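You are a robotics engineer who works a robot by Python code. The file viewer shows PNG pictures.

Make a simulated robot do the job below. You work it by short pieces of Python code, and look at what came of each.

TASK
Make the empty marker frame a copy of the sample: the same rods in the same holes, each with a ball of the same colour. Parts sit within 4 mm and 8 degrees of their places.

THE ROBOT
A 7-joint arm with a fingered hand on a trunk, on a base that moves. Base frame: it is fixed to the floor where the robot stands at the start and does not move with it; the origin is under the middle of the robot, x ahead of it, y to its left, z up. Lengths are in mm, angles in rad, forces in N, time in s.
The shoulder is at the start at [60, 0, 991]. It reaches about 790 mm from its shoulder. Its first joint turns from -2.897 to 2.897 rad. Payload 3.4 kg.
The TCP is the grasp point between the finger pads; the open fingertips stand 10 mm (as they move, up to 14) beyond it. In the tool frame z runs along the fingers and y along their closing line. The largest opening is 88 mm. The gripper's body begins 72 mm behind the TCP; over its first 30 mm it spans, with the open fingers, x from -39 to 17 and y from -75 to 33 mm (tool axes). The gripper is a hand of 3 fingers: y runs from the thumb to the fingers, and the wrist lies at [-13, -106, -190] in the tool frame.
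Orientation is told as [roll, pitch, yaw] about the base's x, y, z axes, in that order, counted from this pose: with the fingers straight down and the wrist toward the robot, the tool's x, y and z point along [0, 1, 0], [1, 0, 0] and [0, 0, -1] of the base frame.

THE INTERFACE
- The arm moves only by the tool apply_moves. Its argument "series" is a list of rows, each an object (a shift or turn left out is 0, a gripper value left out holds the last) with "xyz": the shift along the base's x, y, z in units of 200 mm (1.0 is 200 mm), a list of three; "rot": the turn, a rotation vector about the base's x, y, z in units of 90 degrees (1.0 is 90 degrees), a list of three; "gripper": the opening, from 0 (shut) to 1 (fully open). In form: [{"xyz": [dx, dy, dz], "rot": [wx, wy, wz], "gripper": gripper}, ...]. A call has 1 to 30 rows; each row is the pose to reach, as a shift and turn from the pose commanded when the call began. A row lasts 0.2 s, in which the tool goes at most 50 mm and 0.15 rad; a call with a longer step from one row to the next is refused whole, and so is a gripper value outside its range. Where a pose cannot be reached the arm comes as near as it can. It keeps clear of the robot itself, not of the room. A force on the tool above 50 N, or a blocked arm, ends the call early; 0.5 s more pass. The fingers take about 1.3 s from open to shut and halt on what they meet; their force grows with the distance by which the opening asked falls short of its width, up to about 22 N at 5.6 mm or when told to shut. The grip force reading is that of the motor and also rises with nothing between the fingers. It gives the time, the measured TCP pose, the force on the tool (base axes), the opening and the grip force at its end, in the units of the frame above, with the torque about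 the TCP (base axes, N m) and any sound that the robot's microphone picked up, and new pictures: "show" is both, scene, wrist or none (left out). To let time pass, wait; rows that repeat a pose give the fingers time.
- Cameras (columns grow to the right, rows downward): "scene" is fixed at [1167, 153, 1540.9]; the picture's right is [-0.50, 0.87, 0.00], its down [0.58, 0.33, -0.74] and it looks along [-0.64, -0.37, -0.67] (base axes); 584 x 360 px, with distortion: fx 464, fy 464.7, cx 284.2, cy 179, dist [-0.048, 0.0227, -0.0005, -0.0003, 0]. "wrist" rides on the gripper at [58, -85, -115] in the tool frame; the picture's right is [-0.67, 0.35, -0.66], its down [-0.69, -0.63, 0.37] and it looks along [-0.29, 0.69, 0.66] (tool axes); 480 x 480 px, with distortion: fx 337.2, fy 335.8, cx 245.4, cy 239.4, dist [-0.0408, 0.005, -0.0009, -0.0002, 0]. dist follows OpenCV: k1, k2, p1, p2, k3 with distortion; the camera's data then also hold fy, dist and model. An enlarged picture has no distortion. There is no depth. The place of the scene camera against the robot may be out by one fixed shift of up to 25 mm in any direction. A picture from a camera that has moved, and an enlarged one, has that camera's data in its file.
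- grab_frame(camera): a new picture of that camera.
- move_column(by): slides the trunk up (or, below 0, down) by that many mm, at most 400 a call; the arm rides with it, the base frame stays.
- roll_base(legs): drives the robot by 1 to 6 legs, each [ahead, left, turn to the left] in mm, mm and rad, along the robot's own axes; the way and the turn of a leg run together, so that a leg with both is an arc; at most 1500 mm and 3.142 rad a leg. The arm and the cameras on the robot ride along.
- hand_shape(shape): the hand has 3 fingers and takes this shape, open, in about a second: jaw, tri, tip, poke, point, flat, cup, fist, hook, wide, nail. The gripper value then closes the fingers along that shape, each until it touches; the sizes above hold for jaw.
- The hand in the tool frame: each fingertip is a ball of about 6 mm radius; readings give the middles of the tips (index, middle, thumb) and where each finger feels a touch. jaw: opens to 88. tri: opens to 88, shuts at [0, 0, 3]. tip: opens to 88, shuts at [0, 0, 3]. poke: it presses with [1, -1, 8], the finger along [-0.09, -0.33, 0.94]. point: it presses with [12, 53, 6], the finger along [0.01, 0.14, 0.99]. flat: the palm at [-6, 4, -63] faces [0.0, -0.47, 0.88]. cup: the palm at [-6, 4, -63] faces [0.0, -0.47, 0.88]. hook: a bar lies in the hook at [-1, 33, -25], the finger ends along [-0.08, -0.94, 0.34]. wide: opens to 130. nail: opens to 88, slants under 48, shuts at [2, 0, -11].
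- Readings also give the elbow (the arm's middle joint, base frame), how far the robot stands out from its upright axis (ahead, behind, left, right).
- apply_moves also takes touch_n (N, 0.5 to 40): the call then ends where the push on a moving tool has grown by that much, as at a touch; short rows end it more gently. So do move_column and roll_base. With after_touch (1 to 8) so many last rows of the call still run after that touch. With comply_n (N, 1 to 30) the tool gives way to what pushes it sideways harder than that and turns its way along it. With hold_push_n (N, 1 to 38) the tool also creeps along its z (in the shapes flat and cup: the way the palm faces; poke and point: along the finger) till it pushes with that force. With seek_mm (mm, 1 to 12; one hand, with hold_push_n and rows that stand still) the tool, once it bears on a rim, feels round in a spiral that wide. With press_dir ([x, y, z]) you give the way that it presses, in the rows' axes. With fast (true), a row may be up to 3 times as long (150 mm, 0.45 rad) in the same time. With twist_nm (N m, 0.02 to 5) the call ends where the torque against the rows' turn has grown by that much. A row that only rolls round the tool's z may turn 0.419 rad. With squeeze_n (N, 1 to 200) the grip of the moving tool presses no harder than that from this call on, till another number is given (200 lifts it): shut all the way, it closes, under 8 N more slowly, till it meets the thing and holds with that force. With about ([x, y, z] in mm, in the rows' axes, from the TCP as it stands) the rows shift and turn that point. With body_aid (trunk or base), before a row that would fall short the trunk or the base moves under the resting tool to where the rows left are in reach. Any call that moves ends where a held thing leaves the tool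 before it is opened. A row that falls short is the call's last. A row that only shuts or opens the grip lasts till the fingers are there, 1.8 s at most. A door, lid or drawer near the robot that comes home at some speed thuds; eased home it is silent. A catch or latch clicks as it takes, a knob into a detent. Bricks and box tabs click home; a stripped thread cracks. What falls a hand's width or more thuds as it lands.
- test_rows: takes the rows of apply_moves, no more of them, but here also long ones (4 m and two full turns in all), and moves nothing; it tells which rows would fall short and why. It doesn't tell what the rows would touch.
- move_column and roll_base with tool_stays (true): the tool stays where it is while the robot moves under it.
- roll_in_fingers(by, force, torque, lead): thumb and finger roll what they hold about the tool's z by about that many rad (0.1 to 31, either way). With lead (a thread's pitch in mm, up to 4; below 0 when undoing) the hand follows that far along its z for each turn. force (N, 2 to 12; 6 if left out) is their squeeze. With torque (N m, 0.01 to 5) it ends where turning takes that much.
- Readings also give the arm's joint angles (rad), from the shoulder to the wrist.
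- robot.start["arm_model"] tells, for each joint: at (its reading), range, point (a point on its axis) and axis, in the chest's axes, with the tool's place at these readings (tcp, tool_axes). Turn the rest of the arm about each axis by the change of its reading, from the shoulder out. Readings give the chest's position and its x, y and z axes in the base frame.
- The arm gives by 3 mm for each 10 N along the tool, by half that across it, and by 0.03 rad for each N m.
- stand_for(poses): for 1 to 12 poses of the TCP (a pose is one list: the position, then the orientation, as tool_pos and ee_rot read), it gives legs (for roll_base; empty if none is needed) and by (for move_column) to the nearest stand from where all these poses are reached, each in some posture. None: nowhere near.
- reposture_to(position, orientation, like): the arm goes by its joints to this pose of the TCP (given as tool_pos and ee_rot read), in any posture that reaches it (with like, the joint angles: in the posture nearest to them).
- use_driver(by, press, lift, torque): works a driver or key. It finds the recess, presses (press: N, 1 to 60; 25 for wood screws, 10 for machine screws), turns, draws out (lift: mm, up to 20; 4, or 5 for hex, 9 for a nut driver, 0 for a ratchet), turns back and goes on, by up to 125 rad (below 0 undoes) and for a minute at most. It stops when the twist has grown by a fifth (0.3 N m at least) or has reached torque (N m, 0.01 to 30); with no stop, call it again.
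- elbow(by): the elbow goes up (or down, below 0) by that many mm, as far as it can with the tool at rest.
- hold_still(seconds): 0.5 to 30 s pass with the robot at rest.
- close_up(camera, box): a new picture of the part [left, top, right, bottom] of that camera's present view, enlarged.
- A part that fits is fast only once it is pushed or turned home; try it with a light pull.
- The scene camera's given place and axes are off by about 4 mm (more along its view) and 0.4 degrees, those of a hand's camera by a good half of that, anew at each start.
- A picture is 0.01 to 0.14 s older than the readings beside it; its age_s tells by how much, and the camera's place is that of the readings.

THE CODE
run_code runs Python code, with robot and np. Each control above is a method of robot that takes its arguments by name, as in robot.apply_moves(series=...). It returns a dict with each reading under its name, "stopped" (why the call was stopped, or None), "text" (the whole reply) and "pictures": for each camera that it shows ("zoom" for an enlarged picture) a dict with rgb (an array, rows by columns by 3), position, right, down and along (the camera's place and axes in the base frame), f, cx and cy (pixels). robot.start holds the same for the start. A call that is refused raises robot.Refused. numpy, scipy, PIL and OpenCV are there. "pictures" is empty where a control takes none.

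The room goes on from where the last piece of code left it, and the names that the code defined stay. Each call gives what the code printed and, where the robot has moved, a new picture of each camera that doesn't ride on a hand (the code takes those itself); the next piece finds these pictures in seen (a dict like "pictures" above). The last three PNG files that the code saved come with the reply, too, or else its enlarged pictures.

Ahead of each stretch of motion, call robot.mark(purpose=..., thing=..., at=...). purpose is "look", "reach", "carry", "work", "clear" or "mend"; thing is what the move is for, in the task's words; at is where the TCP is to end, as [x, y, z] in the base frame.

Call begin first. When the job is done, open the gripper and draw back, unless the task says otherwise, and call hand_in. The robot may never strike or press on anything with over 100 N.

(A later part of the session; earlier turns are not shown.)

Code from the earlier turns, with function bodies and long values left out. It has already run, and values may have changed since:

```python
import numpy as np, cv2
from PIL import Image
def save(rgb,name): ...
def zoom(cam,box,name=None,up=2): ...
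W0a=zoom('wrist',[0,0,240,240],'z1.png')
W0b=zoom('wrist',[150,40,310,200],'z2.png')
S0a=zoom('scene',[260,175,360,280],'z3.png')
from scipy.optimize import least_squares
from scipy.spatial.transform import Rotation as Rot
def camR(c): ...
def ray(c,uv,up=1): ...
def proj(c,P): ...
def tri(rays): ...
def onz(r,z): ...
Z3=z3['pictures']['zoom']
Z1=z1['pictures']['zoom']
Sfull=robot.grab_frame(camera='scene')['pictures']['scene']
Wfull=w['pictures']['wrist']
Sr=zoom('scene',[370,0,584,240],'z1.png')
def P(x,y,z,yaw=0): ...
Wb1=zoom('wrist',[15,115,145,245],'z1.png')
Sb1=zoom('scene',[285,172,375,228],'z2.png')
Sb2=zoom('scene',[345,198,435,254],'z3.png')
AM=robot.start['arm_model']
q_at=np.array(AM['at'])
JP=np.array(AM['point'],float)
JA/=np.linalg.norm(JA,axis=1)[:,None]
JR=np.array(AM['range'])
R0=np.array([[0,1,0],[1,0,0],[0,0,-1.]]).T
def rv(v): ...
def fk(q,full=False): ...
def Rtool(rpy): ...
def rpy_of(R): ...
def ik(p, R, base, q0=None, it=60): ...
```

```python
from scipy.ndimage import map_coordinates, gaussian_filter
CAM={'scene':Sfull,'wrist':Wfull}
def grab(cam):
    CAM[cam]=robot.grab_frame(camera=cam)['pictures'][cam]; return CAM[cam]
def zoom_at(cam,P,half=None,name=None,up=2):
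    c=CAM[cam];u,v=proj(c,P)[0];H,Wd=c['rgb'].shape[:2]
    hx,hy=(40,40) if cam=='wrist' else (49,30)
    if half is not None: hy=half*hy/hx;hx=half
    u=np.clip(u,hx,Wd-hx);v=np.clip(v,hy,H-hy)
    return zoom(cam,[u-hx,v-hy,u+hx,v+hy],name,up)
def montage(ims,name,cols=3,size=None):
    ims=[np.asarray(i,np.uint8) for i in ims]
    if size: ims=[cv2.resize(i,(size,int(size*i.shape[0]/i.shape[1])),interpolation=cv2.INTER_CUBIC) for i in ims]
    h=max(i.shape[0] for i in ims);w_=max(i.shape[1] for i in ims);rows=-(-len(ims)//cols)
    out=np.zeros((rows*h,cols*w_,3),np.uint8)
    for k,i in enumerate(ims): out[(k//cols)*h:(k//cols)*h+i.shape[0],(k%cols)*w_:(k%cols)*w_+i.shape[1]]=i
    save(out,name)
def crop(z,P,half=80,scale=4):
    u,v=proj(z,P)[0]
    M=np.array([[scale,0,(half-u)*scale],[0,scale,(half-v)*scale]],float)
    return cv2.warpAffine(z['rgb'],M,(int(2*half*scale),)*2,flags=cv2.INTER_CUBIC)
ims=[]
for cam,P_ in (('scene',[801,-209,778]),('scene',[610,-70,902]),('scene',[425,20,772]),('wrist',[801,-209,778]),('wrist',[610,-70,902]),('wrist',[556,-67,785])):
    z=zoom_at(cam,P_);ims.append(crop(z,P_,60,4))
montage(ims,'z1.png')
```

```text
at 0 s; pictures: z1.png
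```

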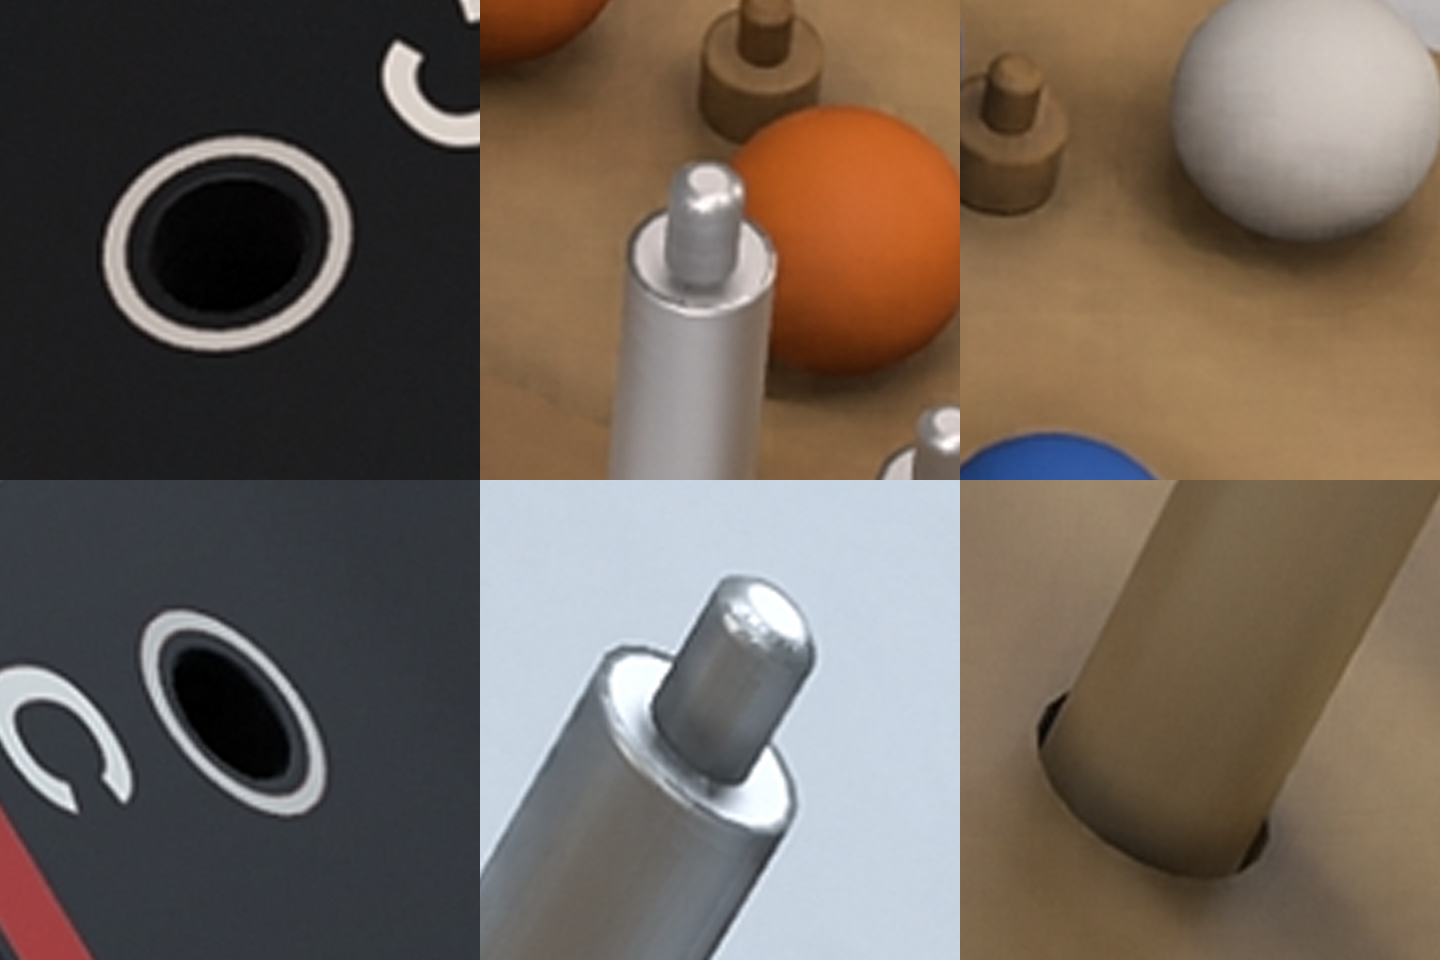

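```python
def samp(img,uv):
    sh=uv.shape[:-1];uv=uv.reshape(-1,2)
    if img.ndim==2: return map_coordinates(img,[uv[:,1],uv[:,0]],order=1,mode='nearest').reshape(sh)
    return np.stack([map_coordinates(img[...,k],[uv[:,1],uv[:,0]],order=1,mode='nearest') for k in range(3)],-1).reshape(sh+(3,))
def ring_meas(z,P0,rr=9.3,search=4.0):
    g=gaussian_filter(z['rgb'].astype(float).min(2),0.8);P=np.array(P0,float)
    th=np.linspace(0,2*np.pi,72,endpoint=False);E=np.c_[np.cos(th),np.sin(th),0*th]
    best=None
    for dx in np.arange(-search,search+.01,0.5):
        for dy in np.arange(-search,search+.01,0.5):
            Q=P+[dx,dy,0]
            s=np.mean(np.clip(samp(g,proj(z,Q+rr*E))-np.maximum(samp(g,proj(z,Q+(rr+2)*E)),samp(g,proj(z,Q+(rr-2)*E))),0,None))
            if best is None or s>best[0]:best=(s,Q)
    P=best[1];rs=np.linspace(rr-2.2,rr+2.2,45)
    for _ in range(3):
        pts=P+rs[None,:,None]*E[:,None,:];uv=proj(z,pts.reshape(-1,3)).reshape(72,45,2);I=samp(g,uv)
        lo=np.maximum(I[:,:4].mean(1),I[:,-4:].mean(1));hi=I.max(1);con=hi-lo
        ok=(con>0.5*np.percentile(con,80))&(con>25)&(uv.min((1,2))>0)&(uv[...,0].max(1)<g.shape[1]-1)&(uv[...,1].max(1)<g.shape[0]-1)
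        if ok.sum()<15: return None
        Wt=np.clip(I-(lo+0.3*con)[:,None],0,None);rc=(Wt*rs).sum(1)/(Wt.sum(1)+1e-9)
        s=least_squares(lambda x:(E[ok,:2]@x[:2]+x[2]-rc[ok]),[0,0,rr],loss='cauchy',f_scale=0.1)
        P=P+[s.x[0],s.x[1],0]
    return dict(P=P,r=s.x[2],n=int(ok.sum()),rms=float(np.median(np.abs(s.fun))),ray=ray(z,proj(z,P)[0]))
def ball_meas(z,C0,r=12.5,search=4.0,fixr=False,keep=None,draw=None):
    img=gaussian_filter(z['rgb'].astype(float),(0.8,0.8,0));o=np.array(z['position'],float);C=np.array(C0,float)
    N=120;th=np.linspace(0,2*np.pi,N,endpoint=False)
    def basis(C):
        d=C-o;D=np.linalg.norm(d);d/=D;a=np.array(z['right'])-d*(d@np.array(z['right']));a/=np.linalg.norm(a);return d,D,a,np.cross(d,a)
    d,D,a,b=basis(C);E=np.outer(np.cos(th),a)+np.outer(np.sin(th),b)
    m=np.ones(N,bool) if keep is None else keep(E)
    ra=r/np.sqrt(1-(r/D)**2);best=None
    for dx in np.arange(-search,search+.01,0.5):
        for dy in np.arange(-search,search+.01,0.5):
            Q=C+a*dx+b*dy
            s=np.mean(np.sqrt(np.linalg.norm(samp(img,proj(z,Q+(ra+.45)*E[m]))-samp(img,proj(z,Q+(ra-.45)*E[m])),axis=1)))
            if best is None or s>best[0]:best=(s,Q)
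    C=best[1];rfit=ra
    for wdt in (1.2,0.7,0.5):
        d,D,a,b=basis(C);E=np.outer(np.cos(th),a)+np.outer(np.sin(th),b);rs=np.linspace(rfit-wdt,rfit+wdt,41)
        uv=proj(z,(C+rs[None,:,None]*E[:,None,:]).reshape(-1,3)).reshape(N,41,2);I=samp(img,uv)
        G=np.linalg.norm(I[:,4:]-I[:,:-4],axis=2);G=gaussian_filter(G,(0,1.5));k=G.argmax(1);rc=rs[2:-2][k];gm=G.max(1)
        ok=m&(k>0)&(k<36)&(gm>0.15*np.percentile(gm[m],75))
        if fixr: s=least_squares(lambda x:(np.cos(th[ok])*x[0]+np.sin(th[ok])*x[1]+ra-rc[ok]),[0,0],loss='cauchy',f_scale=0.06)
        else:
            s=least_squares(lambda x:(np.cos(th[ok])*x[0]+np.sin(th[ok])*x[1]+x[2]-rc[ok]),[0,0,rfit],loss='cauchy',f_scale=0.06);rfit=s.x[2]
        pts=C+rc[:,None]*E
        C=C+a*s.x[0]+b*s.x[1]
    ang=np.arctan(rfit/D);inl=np.abs(s.fun)<0.15
    d=(C-o)/np.linalg.norm(C-o)
    return dict(C=C,ray=(o,d),ang=ang,r=D*np.sin(ang),Cr=o+d*r/np.sin(ang),n=int(inl.sum()),pts=pts[ok][inl],allpts=pts,res=rc-rfit)
def circ(C,r,ax=(0,0,1),n=48):
    ax=np.array(ax,float);ax/=np.linalg.norm(ax);a=np.cross(ax,[0.3,1,0.1]);a/=np.linalg.norm(a);b=np.cross(ax,a);t=np.linspace(0,2*np.pi,n,endpoint=False)
    return np.array(C)+r*(np.outer(np.cos(t),a)+np.outer(np.sin(t),b))
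def hull_pts(z,P3,step=2.0):
    uv=proj(z,P3).astype(np.float32);h=cv2.convexHull(uv,clockwise=False)[:,0,:].astype(float);c=h.mean(0)
    h2=np.r_[h,h[:1]];L=np.r_[0,np.cumsum(np.linalg.norm(np.diff(h2,axis=0),axis=1))];s=np.arange(0,L[-1],step)
    f=lambda s:np.c_[np.interp(s%L[-1],L,h2[:,0]),np.interp(s%L[-1],L,h2[:,1])]
    p=f(s);t=f(s+1)-f(s-1);t/=np.linalg.norm(t,axis=1)[:,None];n=np.c_[t[:,1],-t[:,0]];n*=np.sign(((p-c)*n).sum(1))[:,None]
    return p,n,h
def shift_fit(z,p,n,search):
    img=gaussian_filter(z['rgb'].astype(float),(0.8,0.8,0));H,Wd=img.shape[:2]
    k=(p[:,0]>3)&(p[:,0]<Wd-4)&(p[:,1]>3)&(p[:,1]<H-4);p=p[k];n=n[k]
    def sc(S,e):
        q=p[None]+S[:,None,:]
        return np.sqrt(np.linalg.norm(samp(img,q+e*n)-samp(img,q-e*n),axis=2)).mean(1)
    st=max(1.,search/14);g=np.arange(-search,search+.1,st);S=np.array(np.meshgrid(g,g)).reshape(2,-1).T;s0=S[sc(S,max(1.2,st*0.7)).argmax()]
    g=np.arange(-2.5,2.51,0.25);S=s0+np.array(np.meshgrid(g,g)).reshape(2,-1).T;v=sc(S,1.0)
    return S[v.argmax()],v.max(),p
PINL=10.0
def pin_model(z,T,ax=(0,0,1)):
    ax=np.array(ax,float);T=np.array(T,float)
    pin=np.vstack([circ(T-ax*h,r,ax) for h,r in ((0,1.5),(0.45,2.4),(1.5,3),(PINL,3))])
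    rod=np.vstack([circ(T-ax*h,r,ax) for h,r in ((PINL,5.7),(PINL+.4,6),(PINL+25,6))])
    p1,n1,h1=hull_pts(z,pin);p2,n2,h2=hull_pts(z,rod)
    up_=proj(z,T)[0]-proj(z,T-ax*10)[0];up_/=np.linalg.norm(up_)
    k1=(n1@up_>-0.3);k2=(n2@up_>-0.2)&np.array([cv2.pointPolygonTest(h1.astype(np.float32),(float(a),float(b)),True)<-1 for a,b in p2])
    return np.r_[p1[k1],p1[k1],p2[k2]],np.r_[n1[k1],n1[k1],n2[k2]]
def pin_meas(z,T0,search=4.0,ax=(0,0,1)):
    T=np.array(T0,float);D=np.linalg.norm(T-z['position'])
    for sr in (search,0.8):
        p,n=pin_model(z,T,ax);s,v,p=shift_fit(z,p,n,sr*z['f']/D);r=ray(z,proj(z,T)[0]+s);T=r[0]+r[1]*D
    return dict(P=T,ray=r,score=v,uv=p+s)
def overlay(z,P,uv,half=60,scale=4):
    im=crop(z,P,half,scale);u,v=proj(z,P)[0]
    for a,b in uv: cv2.circle(im,(int(round((a-u+half)*scale)),int(round((b-v+half)*scale))),1,(0,255,0),-1)
    return im
# first guesses
e1=np.array([17.7,52.6,0]);e2=np.array([51.6,-17.5,0])
H0={L+str(j+1):np.array([766.2,-314.1,777.8])+(4-i)*e1+j*e2 for i,L in enumerate('ABCDE') for j in range(3)}
RO={'M1':(0,0,868),'M2':(0,1,868),'S1':(0,2,828),'S2':(0,3,828),'S3':(0,4,828),'L1':(1,0,908),'L2':(1,1,908),'L3':(1,2,908),'L4':(1,3,908),'M3':(1,4,868)}
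T0={k:np.array([550.1,-186.2,0])+i*np.array([54.3,-2.7,0])+j*np.array([2.9,59.4,0])+[0,0,h] for k,(i,j,h) in RO.items()}
B0={'w1':[433,-201,772],'o1':[392,-141.7,772],'o2':[470.7,-151,772],'o3':[490.8,-104,772],'b1':[466,-30,772],'w2':onz(ray(W0a,(522,697),2),772)}
for k,uv in {'b2':(457,165),'b3':(581,446),'w3':(719,196),'w4':(879,522)}.items(): B0[k]=onz(ray(Sb2,uv,2),772)
B0={k:np.array(v,float) for k,v in B0.items()};print(B0)
def inview(cam,P,m=8):
    c=CAM[cam];u,v=proj(c,P)[0];H,Wd=c['rgb'].shape[:2]
    q=camR(c)@(np.array(P)-c['position'])
    return q[2]>0 and np.hypot(q[0],q[1])/q[2]<1.2 and m<u<Wd-m and m<v<H-m
OBS=[];ims=[]
for cam in ('scene','wrist'):
    for k,P_ in H0.items():
        if inview(cam,P_,4):
            m=ring_meas(zoom_at(cam,P_),P_)
            if m and m['n']>50: OBS.append((cam,0,k,m['ray']));print(cam,k,m['P'],round(m['r'],2),m['n'],round(m['rms'],3))
    for k,P_ in T0.items():
        if inview(cam,P_):
            z=zoom_at(cam,P_);m=pin_meas(z,P_);OBS.append((cam,0,k,m['ray']));ims.append(overlay(z,P_,m['uv'],60,2.5))
    for k,P_ in B0.items():
        if inview(cam,P_):
            z=zoom_at(cam,P_);m=ball_meas(z,P_,12.0);print(cam,k,m['C'],round(m['r'],2),m['n'])
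            if m['n']>50: OBS.append((cam,0,k,m['ray']))
montage(ims,'z1.png',5)
```

```text
{'w1': array([ 433., -201.,  772.]), 'o1': array([ 392. , -141.7,  772. ]), 'o2': array([ 470.7, -151. ,  772. ]), 'o3': array([ 490.8, -104. ,  772. ]), 'b1': array([466., -30., 772.]), 'w2': array([ 511.93, -178.98,  772.  ]), 'b2': array([419.17, -20.27, 772.  ]), 'b3': array([471.37,  22.25, 772.  ]), 'w3': array([403.19,  23.13, 772.  ]), 'w4': array([462.49,  71.91, 772.  ])}
scene A1 [ 837.22 -104.97  777.8 ] 9.06 72 0.008
scene B1 [ 819.4  -157.38  777.8 ] 9.06 72 0.009
scene B2 [ 870.99 -174.91  777.8 ] 9.06 72 0.01
scene B3 [ 922.42 -192.48  777.8 ] 9.06 55 0.008
scene C1 [ 801.58 -209.87  777.8 ] 9.06 72 0.009
scene C2 [ 853.1 -227.4  777.8] 9.05 72 0.009
scene C3 [ 904.62 -244.93  777.8 ] 9.05 72 0.013
scene D1 [ 783.76 -262.28  777.8 ] 9.06 72 0.008
scene D2 [ 835.32 -279.85  777.8 ] 9.06 72 0.008
scene D3 [ 886.91 -297.3   777.8 ] 9.07 72 0.008
scene E1 [ 766.03 -314.77  777.8 ] 9.06 72 0.008
scene E2 [ 817.5  -332.19  777.8 ] 9.07 72 0.008
scene E3 [ 869.01 -349.73  777.8 ] 9.06 72 0.01
scene w1 [ 433.26 -202.12  772.27] 12.67 81
scene o1 [ 392.1  -143.01  772.4 ] 12.54 51
scene o2 [ 470.59 -152.23  772.59] 12.39 46
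scene o3 [ 490.81 -105.37  772.45] 12.4 54
scene b1 [466.11 -31.37 772.22] 12.77 119
scene w2 [ 511.88 -181.    772.92] 12.25 44
scene b2 [419.22 -20.3  771.95] 12.79 97
scene b3 [471.48  22.17 771.91] 12.77 114
scene w3 [403.53  23.   771.68] 12.29 70
scene w4 [462.53  71.67 771.99] 12.64 90
wrist A1 [ 837.35 -102.94  777.8 ] 9.06 72 0.019
wrist A2 [ 888.64 -120.52  777.8 ] 9.06 72 0.024
wrist A3 [ 939.91 -138.17  777.8 ] 9.05 72 0.023
wrist B1 [ 819.35 -155.54  777.8 ] 9.06 72 0.02
wrist B2 [ 870.67 -173.2   777.8 ] 9.06 72 0.02
wrist B3 [ 921.93 -190.66  777.8 ] 9.04 72 0.014
wrist C1 [ 801.36 -208.19  777.8 ] 9.06 72 0.014
wrist C2 [ 852.69 -225.75  777.8 ] 9.05 72 0.016
wrist C3 [ 903.93 -243.28  777.8 ] 9.04 72 0.015
wrist D1 [ 783.41 -260.75  777.8 ] 9.06 72 0.015
wrist D2 [ 834.72 -278.3   777.8 ] 9.06 72 0.016
wrist D3 [ 885.97 -295.72  777.8 ] 9.04 72 0.017
wrist E1 [ 765.45 -313.33  777.8 ] 9.06 72 0.021
wrist E2 [ 816.75 -330.86  777.8 ] 9.06 72 0.018
wrist E3 [ 868.01 -348.15  777.8 ] 9.03 72 0.021
wrist w1 [ 432.82 -200.15  771.92] 12.84 108
wrist o1 [ 391.73 -140.79  772.04] 12.86 120
wrist o2 [ 470.46 -150.08  771.99] 12.83 118
wrist o3 [ 490.83 -103.2   772.27] 12.84 120
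wrist b1 [465.75 -28.66 772.48] 12.83 100
wrist w2 [ 511.92 -179.26  771.95] 12.83 97
at 0 s; pictures: z1.png
```

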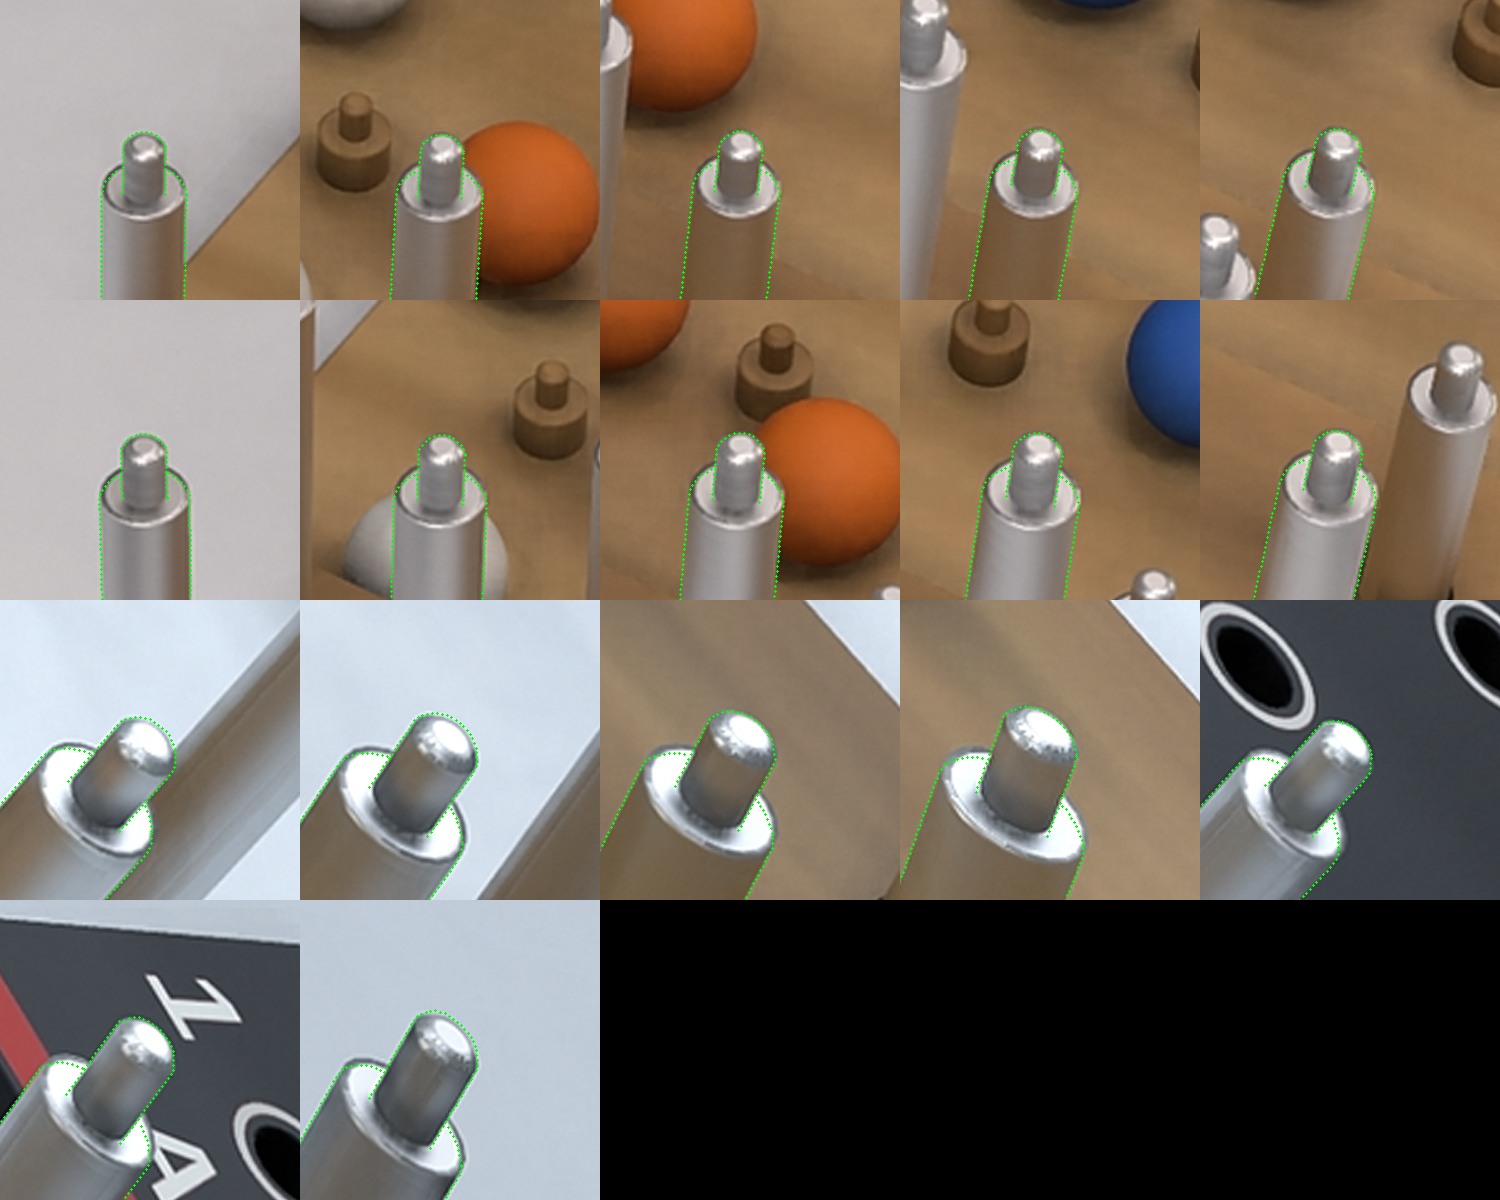

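```python
PINL=9.0;RB=13.0
OBS=[o for o in OBS if o[2] in H0]
for cam in ('scene','wrist'):
    for k,P_ in T0.items():
        if inview(cam,P_):
            z=zoom_at(cam,P_);m=pin_meas(z,P_);OBS.append((cam,0,k,m['ray']))
    for k,P_ in B0.items():
        if inview(cam,P_):
            z=zoom_at(cam,P_);m=ball_meas(z,P_,12.8);print(cam,k,m['C'],round(m['r'],2),m['n'])
            if m['n']>50: OBS.append((cam,0,k,m['ray']))
VIEW={0:(np.array(robot.start['tool_pos']),Rtool(robot.start['ee_rot']))}
HN=list(H0);TN=list(T0);BN=list(B0)
def holes(f):
    a=np.array([np.cos(f[3]),np.sin(f[3]),0]);b=np.array([-a[1],a[0],0])
    return {L+str(j+1):np.array(f[:3])+55*(2-i)*b+55*(j-1)*a for i,L in enumerate('ABCDE') for j in range(3)}
def corr_ray(cam,r,cal,Rt=None):
    o,d=r
    if cam=='scene': return o+cal['s'][:3],rv(cal['s'][3:])@d
    return o+Rt@cal['w'][:3],Rt@rv(cal['w'][3:])@Rt.T@d
def unpack(x):
    cal={'s':x[:6],'w':x[6:12]};pts=holes(x[12:16]);i=18
    for k in TN: pts[k]=np.r_[x[i:i+2],x[16]+RO[k][2]-828];i+=2
    for k in BN: pts[k]=np.r_[x[i:i+2],x[17]];i+=2
    return cal,pts
def resid(x):
    cal,pts=unpack(x);R=[]
    for cam,v,k,r in OBS:
        o,d=corr_ray(cam,r,cal,VIEW[v][1]);e=pts[k]-o;R.append((e-d*(e@d))/(0.08 if k in HN else 0.25))
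    R.append(cal['s']/([15]*3+[0.007]*3));R.append(cal['w']/([1.5]*3+[0.004]*3))
    return np.concatenate(R)
x0=np.r_[np.zeros(12),853,-226,778,-0.327,828,772,np.concatenate([T0[k][:2] for k in TN]),np.concatenate([B0[k][:2] for k in BN])]
s=least_squares(resid,x0,loss='soft_l1',x_scale='jac');CAL,PT=unpack(s.x);XS=s.x
print(CAL['s'][:3],np.degrees(CAL['s'][3:]),CAL['w'][:3],np.degrees(CAL['w'][3:]),s.x[12:18])
for k in TN+BN+['A1','A3','E1','E3']:print(k,PT[k])
for (cam,v,k,r),e in zip(OBS,s.fun[:-12].reshape(-1,3)):
    if np.linalg.norm(e)>1: print(cam,k,e)
# sample
smp={'A1':(Z1,(328,75),(336,112)),'A3':(Z1,(398,50),(413,151)),'B2':(Z1,(322,92),(337,160)),'C1':(Z1,(239,102),(257,171)),'C3':(Z1,(315,112),(338,214)),'D1':(Z1,(204,165),(214,203)),'D2':(Z1,(225,123),(255,226)),'D3':(Z1,(278,180),(296,249)),'E2':(Z1,(198,223),(211,262)),'E3':(Z1,(219,183),(252,287))}
for k,(z,a,b) in smp.items():
    Pb=onz(corr_ray('scene',ray(z,b),CAL),PT['A1'][2]);Pt,e=tri([corr_ray('scene',ray(z,a),CAL),(Pb,np.array([0,0,1.]))]);print(k,Pb,Pt[2]-Pb[2],np.linalg.norm(e[0]))
```

```text
scene w1 [ 433.27 -202.09  772.25] 12.68 83
scene o1 [ 392.35 -142.98  772.13] 12.83 82
scene o2 [ 470.97 -152.19  772.22] 12.8 73
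scene o3 [ 491.16 -105.42  772.16] 12.77 77
scene b1 [466.11 -31.37 772.22] 12.77 119
scene w2 [ 511.88 -180.99  772.91] 12.25 44
scene b2 [419.23 -20.29 771.95] 12.78 98
scene b3 [471.48  22.17 771.91] 12.78 117
scene w3 [403.17  22.94 772.04] 12.74 75
scene w4 [462.54  71.66 771.98] 12.65 95
wrist w1 [ 432.81 -200.16  771.93] 12.85 108
wrist o1 [ 391.73 -140.78  772.04] 12.86 120
wrist o2 [ 470.46 -150.08  771.99] 12.83 117
wrist o3 [ 490.83 -103.2   772.27] 12.84 119
wrist b1 [465.75 -28.66 772.48] 12.83 100
wrist w2 [ 511.91 -179.25  771.95] 12.83 97
[-8.77 -6.45 15.97] [ 0.47 -0.5   0.14] [0.06 0.08 0.11] [-0.57 -0.42  0.03] [ 851.77 -228.78  787.08   -0.32  836.3   780.03]
M1 [ 547.34 -189.53  876.3 ]
M2 [ 550.64 -130.2   876.3 ]
S1 [553.33 -71.27 836.3 ]
S2 [555.85 -12.32 836.3 ]
S3 [557.75  47.36 836.3 ]
L1 [ 601.21 -192.52  916.3 ]
L2 [ 604.39 -132.93  916.3 ]
L3 [606.55 -74.12 916.3 ]
L4 [609.33 -15.14 916.3 ]
M3 [611.83  44.54 876.3 ]
w1 [ 433.04 -203.47  780.03]
o1 [ 392.1  -144.84  780.03]
o2 [ 470.06 -153.99  780.03]
o3 [ 489.98 -107.56  780.03]
b1 [464.64 -34.08 780.03]
w2 [ 511.34 -182.74  780.03]
b2 [417.73 -22.3  780.03]
b3 [469.19  20.17 780.03]
w3 [401.27  20.84 780.03]
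w4 [459.76  69.64 780.03]
A1 [ 834.6  -107.    787.08]
A3 [ 938.89 -141.98  787.08]
E1 [ 764.65 -315.59  787.08]
E3 [ 868.94 -350.56  787.08]
scene A1 [-4.77 -4.35  3.43]
scene B1 [-5.16 -1.84  3.01]
scene B2 [ 0.67 -1.95  0.57]
scene B3 [ 8.17 -1.38 -1.91]
scene C1 [-5.95  0.54  2.52]
scene C2 [ 1.07  0.13 -0.49]
scene C3 [ 8.21  0.15 -2.8 ]
scene D1 [-6.66  1.15  2.64]
scene D2 [ 0.18  1.03 -0.65]
scene D3 [ 7.12  0.11 -2.58]
scene E1 [-8.74  2.11  3.19]
scene E3 [ 7.87 -0.27 -2.79]
wrist A1 [-0.69  1.98 -0.6 ]
wrist A2 [ 0.2  -1.13  0.08]
wrist A3 [ 0.29 -2.33  0.09]
wrist B3 [ 0.17 -2.58  0.15]
wrist E2 [0.52 2.06 0.26]
wrist E3 [0.51 1.33 0.47]
scene M1 [-0.58  1.88 -0.41]
scene M2 [-0.2   1.54 -0.45]
scene S1 [ 0.81 -0.22 -0.61]
scene S2 [ 1.49 -1.83 -0.84]
scene L1 [-0.85  2.02 -0.33]
scene L2 [-1.35  2.36  0.14]
scene L3 [-0.8   1.3   0.24]
scene o3 [ 0.73 -1.17 -0.25]
scene b1 [ 1.51 -2.87 -0.69]
wrist M1 [ 0.52 -3.77  0.22]
wrist M2 [ 0.21 -1.68 -0.28]
wrist S1 [-0.86  0.22 -0.89]
wrist S2 [-1.61  1.92 -0.62]
wrist L1 [ 0.88 -6.28  0.71]
wrist L2 [ 1.53 -2.62  1.69]
wrist L3 [ 0.83 -1.28  0.67]
wrist o3 [-0.73  1.18 -0.24]
wrist b1 [-1.81  2.43 -0.14]
A1 [ 521.38 -528.38  787.08] 50.65697899499128 0.22656074754147654
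A3 [ 529.68 -420.87  787.08] 130.25367707769158 0.1397361764543451
B2 [ 579.15 -479.6   787.08] 89.95909061692419 0.2888192115227127
C1 [ 631.96 -538.77  787.08] 90.4726956585132 0.6401155181076404
C3 [ 638.13 -429.96  787.08] 130.25968987054637 0.20958744070489496
D1 [ 686.93 -544.06  787.08] 50.31787115107443 1.0473863422581078
D2 [ 690.16 -488.32  787.08] 130.94642257615521 0.27090336443540347
D3 [ 693.26 -434.84  787.08] 90.20276176726213 0.155899684397081
E2 [ 744.93 -492.06  787.08] 52.17032311531568 0.23992396664291235
E3 [ 748.63 -438.55  787.08] 131.98094627565922 0.028307549532718714
at 0 s; pictures: 120_zoom.png, 121_zoom.png, 122_zoom.png
```

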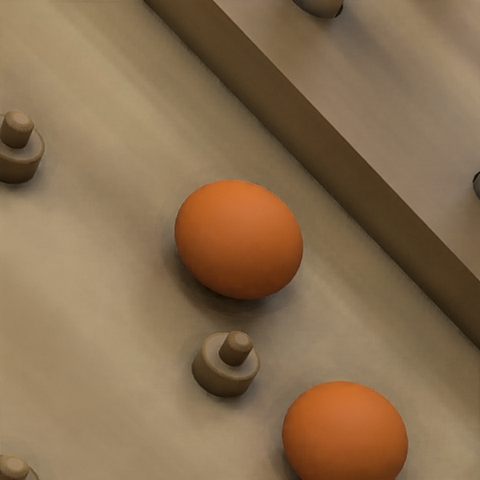

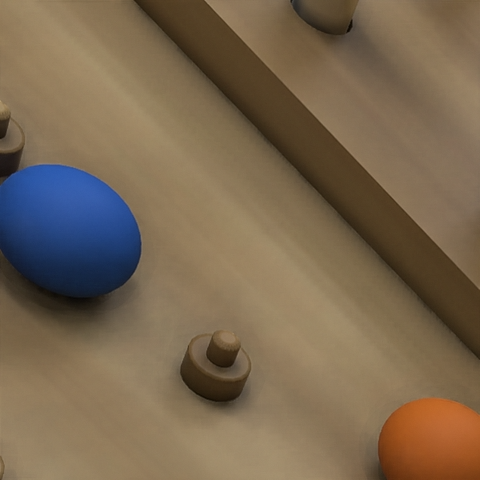

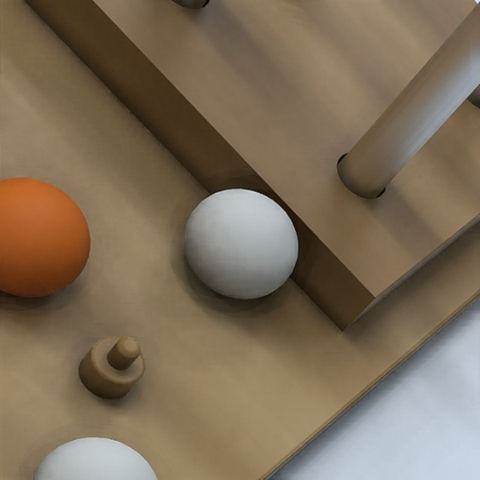

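```python
PA,PN=56,55
def holes(f):
    a=np.array([np.cos(f[3]),np.sin(f[3]),0]);b=np.array([-a[1],a[0],0])
    return {L+str(j+1):np.array(f[:3])+PA*(2-i)*b+PN*(j-1)*a for i,L in enumerate('ABCDE') for j in range(3)}
s=least_squares(resid,x0,loss='soft_l1',x_scale='jac');CAL,PT=unpack(s.x);XS=s.x
print(CAL['s'][:3],np.degrees(CAL['s'][3:]),CAL['w'][:3],np.degrees(CAL['w'][3:]),s.x[12:18])
for k in TN+BN+['A1','A3','E1','E3']:print(k,PT[k])
for (cam,v,k,r),e in zip(OBS,s.fun[:-12].reshape(-1,3)):
    if np.linalg.norm(e)>1: print(cam,k,e)
def T2(a,b): return tri([corr_ray('scene',a,CAL),corr_ray('wrist',b,CAL,VIEW[0][1])])
print('block top corner',T2(ray(S0a,(245,421),2),ray(W0a,(746,622),2)))
print('board top corner',T2(ray(S0a,(196,457),2),ray(W0a,(754,662),2)))
print('frame top corner',T2(ray(Z3,(272,33)),ray(W0b,(596,840),2)))
print('frame corner A1 top',T2(ray(Z3,(523,294)),ray(W0b,(119,48),2)),'bottom',T2(ray(Z3,(523,316)),ray(W0b,(82,100),2)))
print('peg top',T2(ray(Sb1,(460,146),2),ray(Wb1,(446,735),2)))
```

```text
[10.32  5.18  6.36] [-0.03  0.04 -0.01] [-0.05 -0.09  0.06] [-0.17 -0.12  0.  ] [ 859.52 -226.67  776.41   -0.33  828.06  770.77]
M1 [ 552.44 -186.38  868.06]
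M2 [ 556.34 -126.17  868.06]
S1 [559.04 -66.31 828.06]
S2 [562.02  -6.34 828.06]
S3 [565.34  53.57 828.06]
L1 [ 607.62 -189.05  908.06]
L2 [ 611.4  -128.87  908.06]
L3 [614.28 -68.92 908.06]
L4 [617.34  -8.99 908.06]
M3 [620.35  50.97 868.06]
w1 [ 434.97 -201.06  770.77]
o1 [ 393.66 -141.35  770.77]
o2 [ 472.98 -150.68  770.77]
o3 [ 493.56 -103.43  770.77]
b1 [468.28 -28.54 770.77]
w2 [ 514.65 -179.94  770.77]
b2 [421.1  -17.29 770.77]
b3 [474.    25.64 770.77]
w3 [404.8   26.4  770.77]
w4 [464.92  75.64 770.77]
A1 [ 843.48 -102.93  776.41]
A3 [ 947.63 -138.32  776.41]
E1 [ 771.41 -315.01  776.41]
E3 [ 875.55 -350.41  776.41]
wrist E3 [-0.17 -1.73  0.27]
wrist S1 [0.64 0.11 0.79]
wrist S2 [0.55 0.29 0.82]
wrist L1 [-0.52 -0.49 -0.95]
block top corner (array([ 628.62, -214.58,  776.51]), [array([-0.01,  0.02, -0.01]), array([ 0.01, -0.02,  0.01])])
board top corner (array([ 635.86, -229.21,  757.59]), [array([-0.05,  0.21, -0.07]), array([ 0.05, -0.21,  0.07])])
frame top corner (array([ 714.83, -334.64,  775.64]), [array([-0.1 ,  0.58, -0.31]), array([ 0.1 , -0.58,  0.31])])
frame corner A1 top (array([810.17, -52.25, 776.55]), [array([ 0.01, -0.03,  0.  ]), array([-0.01,  0.03, -0.  ])]) bottom (array([812.18, -51.18, 751.67]), [array([ 0.03, -0.08,  0.01]), array([-0.03,  0.08, -0.01])])
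peg top (array([ 407.76, -178.84,  772.76]), [array([-0.05,  0.14, -0.01]), array([ 0.05, -0.14,  0.01])])
at 0 s; pictures: none, as the robot has not moved
```

```python
def corr_cam(z,cam,Rt=None):
    z=dict(z)
    if cam=='scene': Rr=rv(CAL['s'][3:]);z['position']=np.array(z['position'])+CAL['s'][:3]
    else: Rr=Rt@rv(CAL['w'][3:])@Rt.T;z['position']=np.array(z['position'])+Rt@CAL['w'][:3]
    for k in ('right','down','along'): z[k]=Rr@np.array(z[k])
    return z
ims=[]
for k in BN:
    z=corr_cam(zoom_at('scene',PT[k]),'scene');im=crop(z,PT[k],45,4);im=(255*(im/255.)**0.7).astype(np.uint8);cv2.putText(im,k,(5,25),0,0.9,(0,255,0),2);ims.append(im)
for P_ in ([533,-421,907],[750,-438,907]):
    z=corr_cam(zoom_at('scene',P_),'scene');ims.append(crop(z,P_,45,4))
montage(ims,'z1.png',4)
```

```text
at 0 s; pictures: z1.png
```

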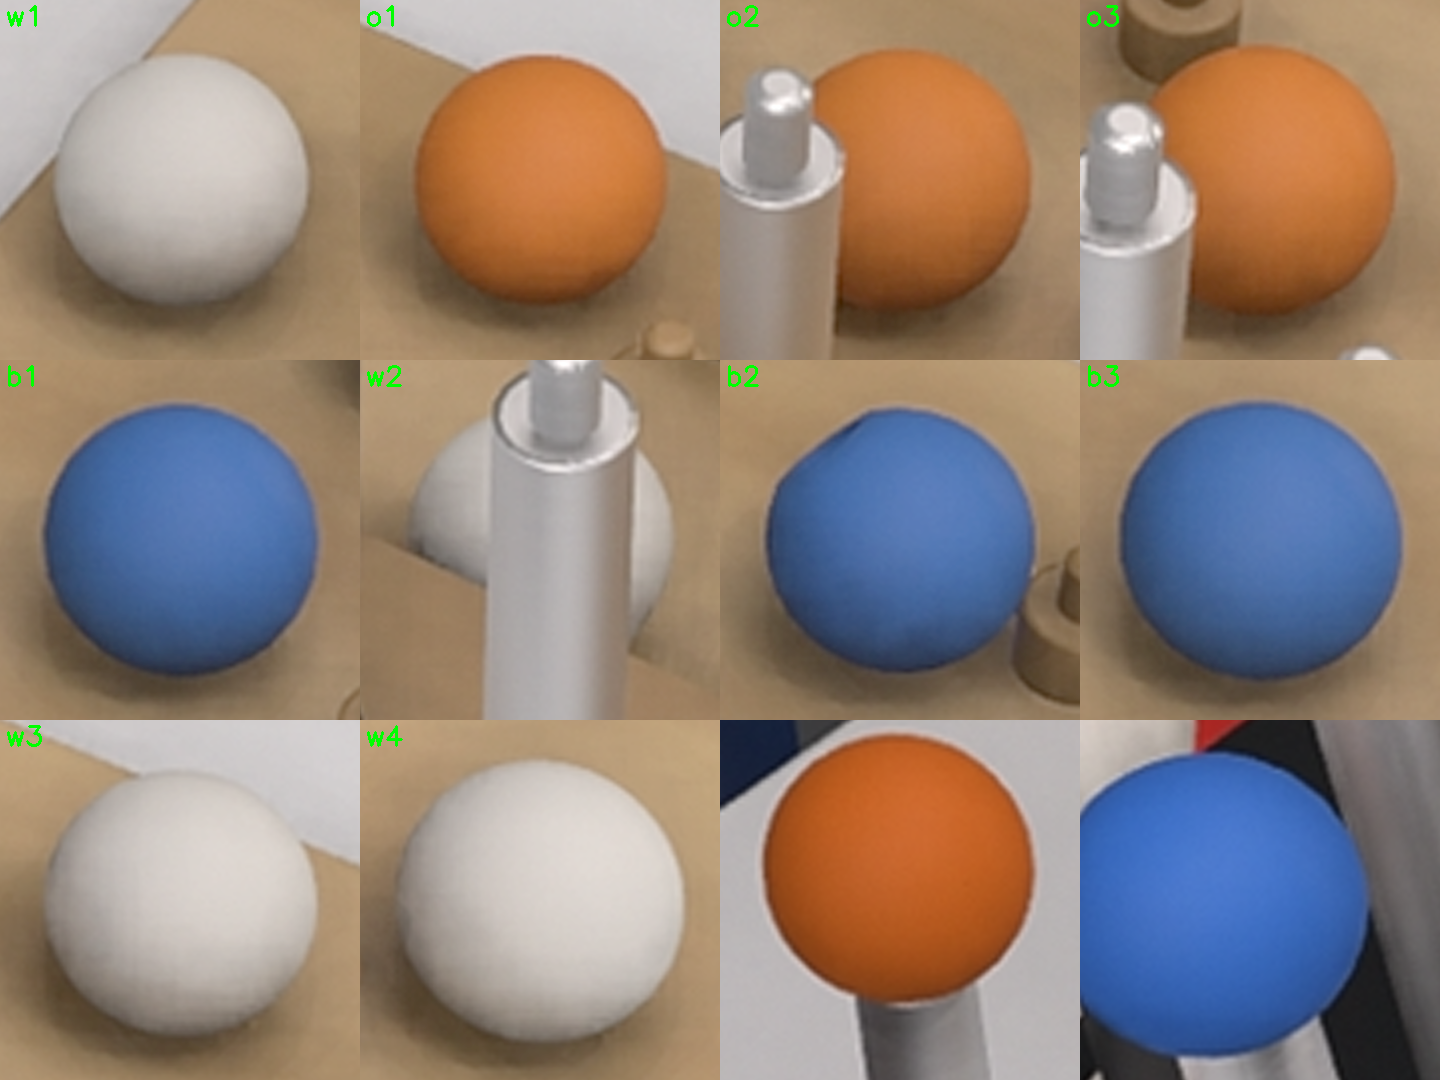

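```python
Wl=zoom('wrist',[30,330,190,480],'z1.png')
Sl=zoom('scene',[380,150,520,250],'z2.png')
for uv in [(66,403),(72,411),(75,392)]: print('leg foot',onz(ray(Wfull,uv),0))
for uv in [(160,412),(125,384)]: print('leg top',[onz(ray(Wfull,uv),z) for z in (700,600,500)])
PEG=[]
for z,uv in [(Sb1,(460,146)),(Sb1,(739,264)),(Sb1,(1031,386)),(Sb2,(560,178)),(Sb2,(878,311)),(Sb1,(300,332)),(Sb1,(586,456)),(Sb1,(884,587)),(Sb2,(423,388)),(Sb2,(750,530))]:
    PEG.append(onz(corr_ray('scene',ray(z,uv,2),CAL),772.7))
PEG=np.array(PEG);print(PEG)
import PIL.ImageDraw as ID
im=Image.new('RGB',(1100,1000),'white');d=ID.Draw(im)
f=lambda P:(550-(P[1]+65)*3,950-(P[0]-360)*3)
def dc(P,r,c,t=None):
    u,v=f(P);d.ellipse([u-3*r,v-3*r,u+3*r,v+3*r],fill=c,outline='black')
    if t:d.text((u-6,v-5),t,fill='black')
for p_ in PEG: dc(p_,6,'brown')
for k in BN: dc(PT[k],13,{'w':'#ddd','o':'orange','b':'#68f'}[k[0]],k)
for k in TN: dc(PT[k],6,'#aaa',k)
c0=T2(ray(S0a,(245,421),2),ray(W0a,(746,622),2))[0];c1=onz(corr_ray('wrist',ray(W0a,(610,730),2),CAL,VIEW[0][1]),776.5);print(c0,c1)
ey=np.array([0.0506,0.9987,0]);d.line([f(c1+300*ey),f(c1),f(c0),f(c0+300*ey)],fill='black')
im.save('z3.png')
```

```text
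leg foot [ 367.82 -474.17    0.  ]
leg foot [ 359.45 -502.72    0.  ]
leg foot [ 404.24 -476.32    0.  ]
leg top [array([ 307.24, -432.92,  700.  ]), array([ 334.39, -478.9 ,  600.  ]), array([ 361.55, -524.87,  500.  ])]
leg top [array([ 310.09, -369.72,  700.  ]), array([ 337.86, -401.9 ,  600.  ]), array([ 365.63, -434.09,  500.  ])]
[[ 407.74 -179.01  772.7 ]
 [ 411.   -119.08  772.7 ]
 [ 413.91  -59.16  772.7 ]
 [ 416.72    0.49  772.7 ]
 [ 419.67   60.6   772.7 ]
 [ 467.88 -182.17  772.7 ]
 [ 470.55 -122.34  772.7 ]
 [ 473.62  -62.51  772.7 ]
 [ 476.52   -2.53  772.7 ]
 [ 479.23   57.59  772.7 ]]
[ 628.62 -214.58  776.51] [ 528.3  -209.17  776.5 ]
at 0 s; pictures: z1.png, z2.png, z3.png
```

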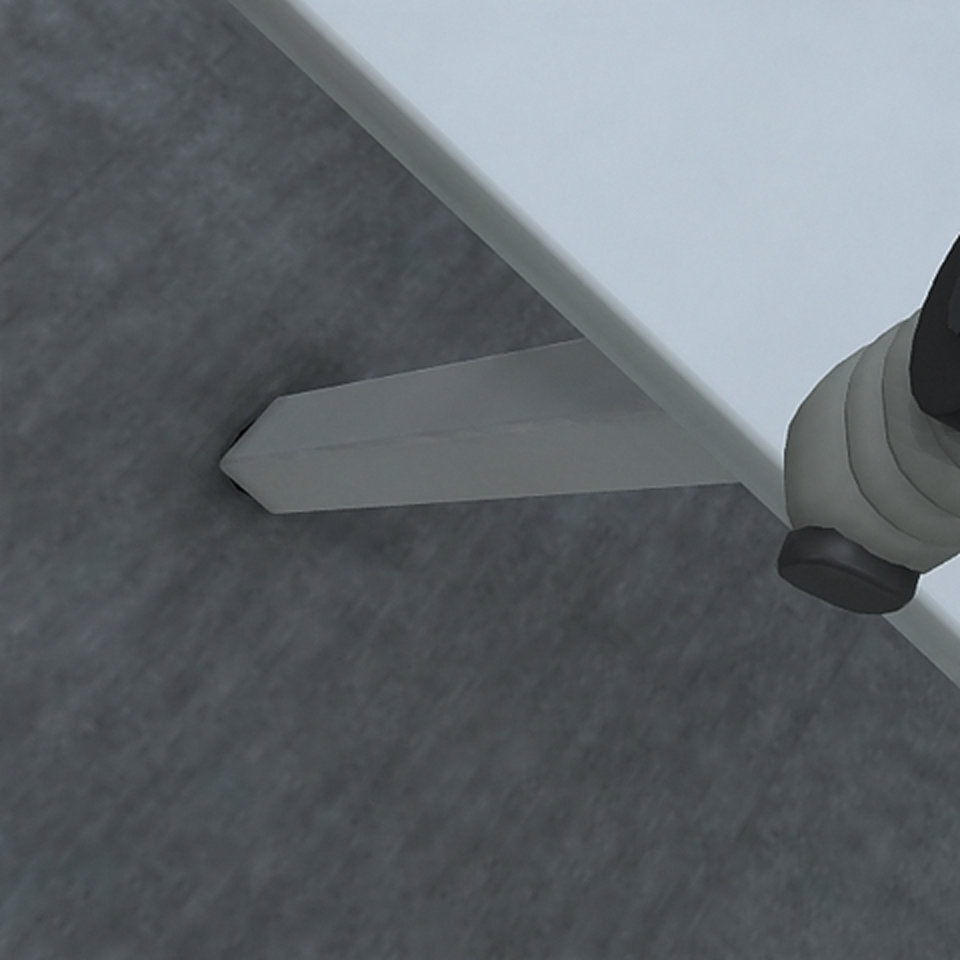

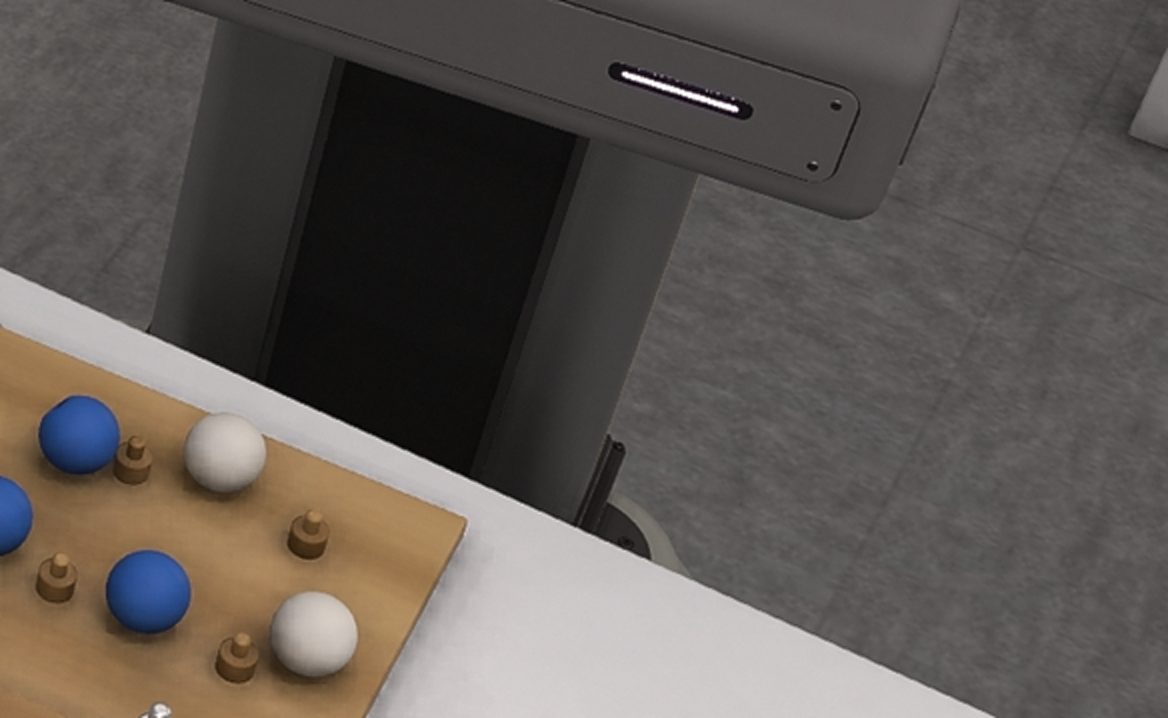

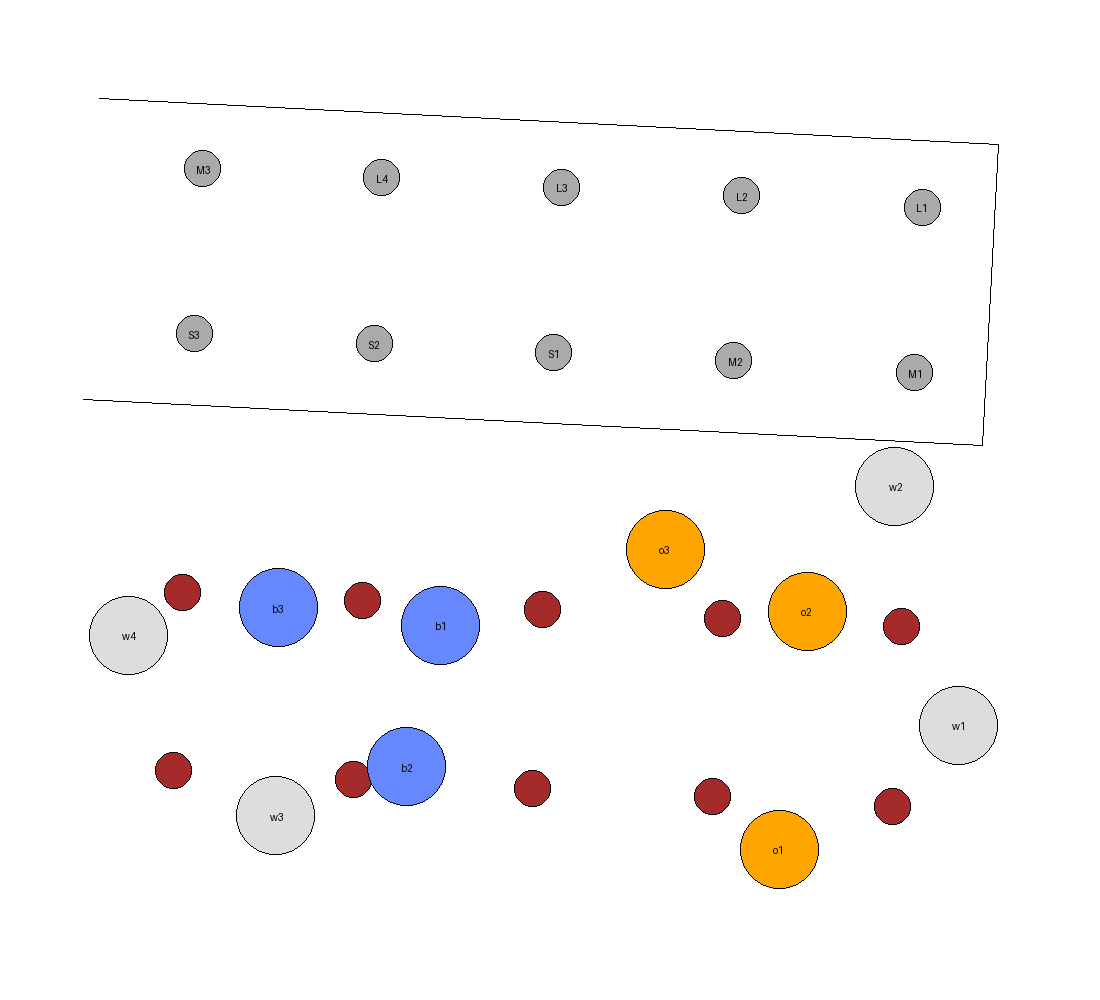

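```python
def RT(yaw=0,pitch=0,roll=0):
    # yaw in deg; pitch>0: fingers point forward (hand leans back); roll>0: fingers point to the left
    return rv([0,0,np.radians(yaw)])@rv([0,-np.radians(pitch),0])@rv([np.radians(roll),0,0])@R0
def wrist_of(p,R): return np.array(p)+R@np.array([-12.7,-105.8,-189.9])
def Z(P,z): return np.r_[P[:2],z]
def pose6(p,R): return [float(v) for v in np.r_[p,rpy_of(R)]]
setB=[(Z(PT['b3'],773),RT(0)),(Z(PT['b3'],830),RT(0)),(Z(PT['S3'],833),RT(0)),(Z(PT['w4'],773),RT(25)),(Z(PT['o3'],773),RT(-30)),(Z(PT['o3'],850),RT(-30)),(Z(PT['S1'],833),RT(0)),(Z(PT['S1'],990),RT(0)),(Z(PT['A1'],825),RT(0)),(Z(PT['A1'],870),RT(0)),(Z(PT['E2'],825),RT(-15)),(Z(PT['E2'],870),RT(-15))]
r=robot.stand_for(poses=[pose6(*a) for a in setB]);print(r['text'])
for base in [(135,-170,0,1110),(145,-170,0,1110),(140,-150,0,1110),(150,-150,0,1110)]:
    sh=np.array([base[0]+61,base[1],base[3]]);print(base,[int(np.linalg.norm(wrist_of(*a)-sh)) for a in setB])
base=(145,-160,0,1110)
for a in setB:
    q,ep,er=ik(*a,base,np.array([0,0.3,0,1.5,0,0.8,-1.57]),200);print(a[0],q,round(ep,1),round(er,3))
```

```text
legs: [[225.0, -225.0, 0.0]]
by: -200.0
(135, -170, 0, 1110) [291, 266, 348, 298, 270, 237, 286, 281, 552, 546, 550, 544]
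(145, -170, 0, 1110) [285, 260, 341, 293, 263, 229, 277, 272, 542, 536, 541, 535]
(140, -150, 0, 1110) [275, 250, 332, 283, 259, 224, 276, 271, 546, 540, 551, 545]
(150, -150, 0, 1110) [269, 243, 325, 277, 252, 216, 267, 261, 536, 530, 542, 536]
[474.    25.64 773.  ] [-1.47  0.91 -0.56  2.38  0.43 -0.38  0.75] 0.0 0.0
[474.    25.64 830.  ] [-1.87  0.9  -0.96  2.48 -0.39 -0.24  1.62] 0.0 0.0
[565.34  53.57 833.  ] [-1.36  0.81 -0.72  2.15  0.07 -0.1   0.85] 0.0 0.0
[464.92  75.64 773.  ] [-0.79  0.77  0.02  2.35  0.4  -0.64 -0.04] 0.0 0.0
[ 493.56 -103.43  773.  ] [-1.35  1.02 -0.69  2.46  0.24 -0.29  1.25] 0.0 0.0
[ 493.56 -103.43  850.  ] [-0.73  0.38 -0.23  2.57 -1.92  0.49  2.93] 15.8 0.03
[559.04 -66.31 833.  ] [-0.63  0.55 -0.3   2.4   0.24 -0.4   0.16] 0.0 0.0
[559.04 -66.31 990.  ] [-0.16 -0.08  0.15  2.42 -0.8   0.25  1.04] 0.0 0.0
[ 843.48 -102.93  825.  ] [-0.22  1.26 -0.29  0.93  0.42  0.35 -0.12] 0.0 0.0
[ 843.48 -102.93  870.  ] [-0.23  1.15 -0.29  0.99  0.37  0.4  -0.1 ] 0.0 0.0
[ 823.48 -332.71  825.  ] [ 0.17  1.27 -0.28  0.9   0.59  0.37 -0.39] 0.0 0.0
[ 823.48 -332.71  870.  ] [ 0.15  1.16 -0.29  0.97  0.55  0.43 -0.35] 0.0 0.0
at 0 s; pictures: scene
```

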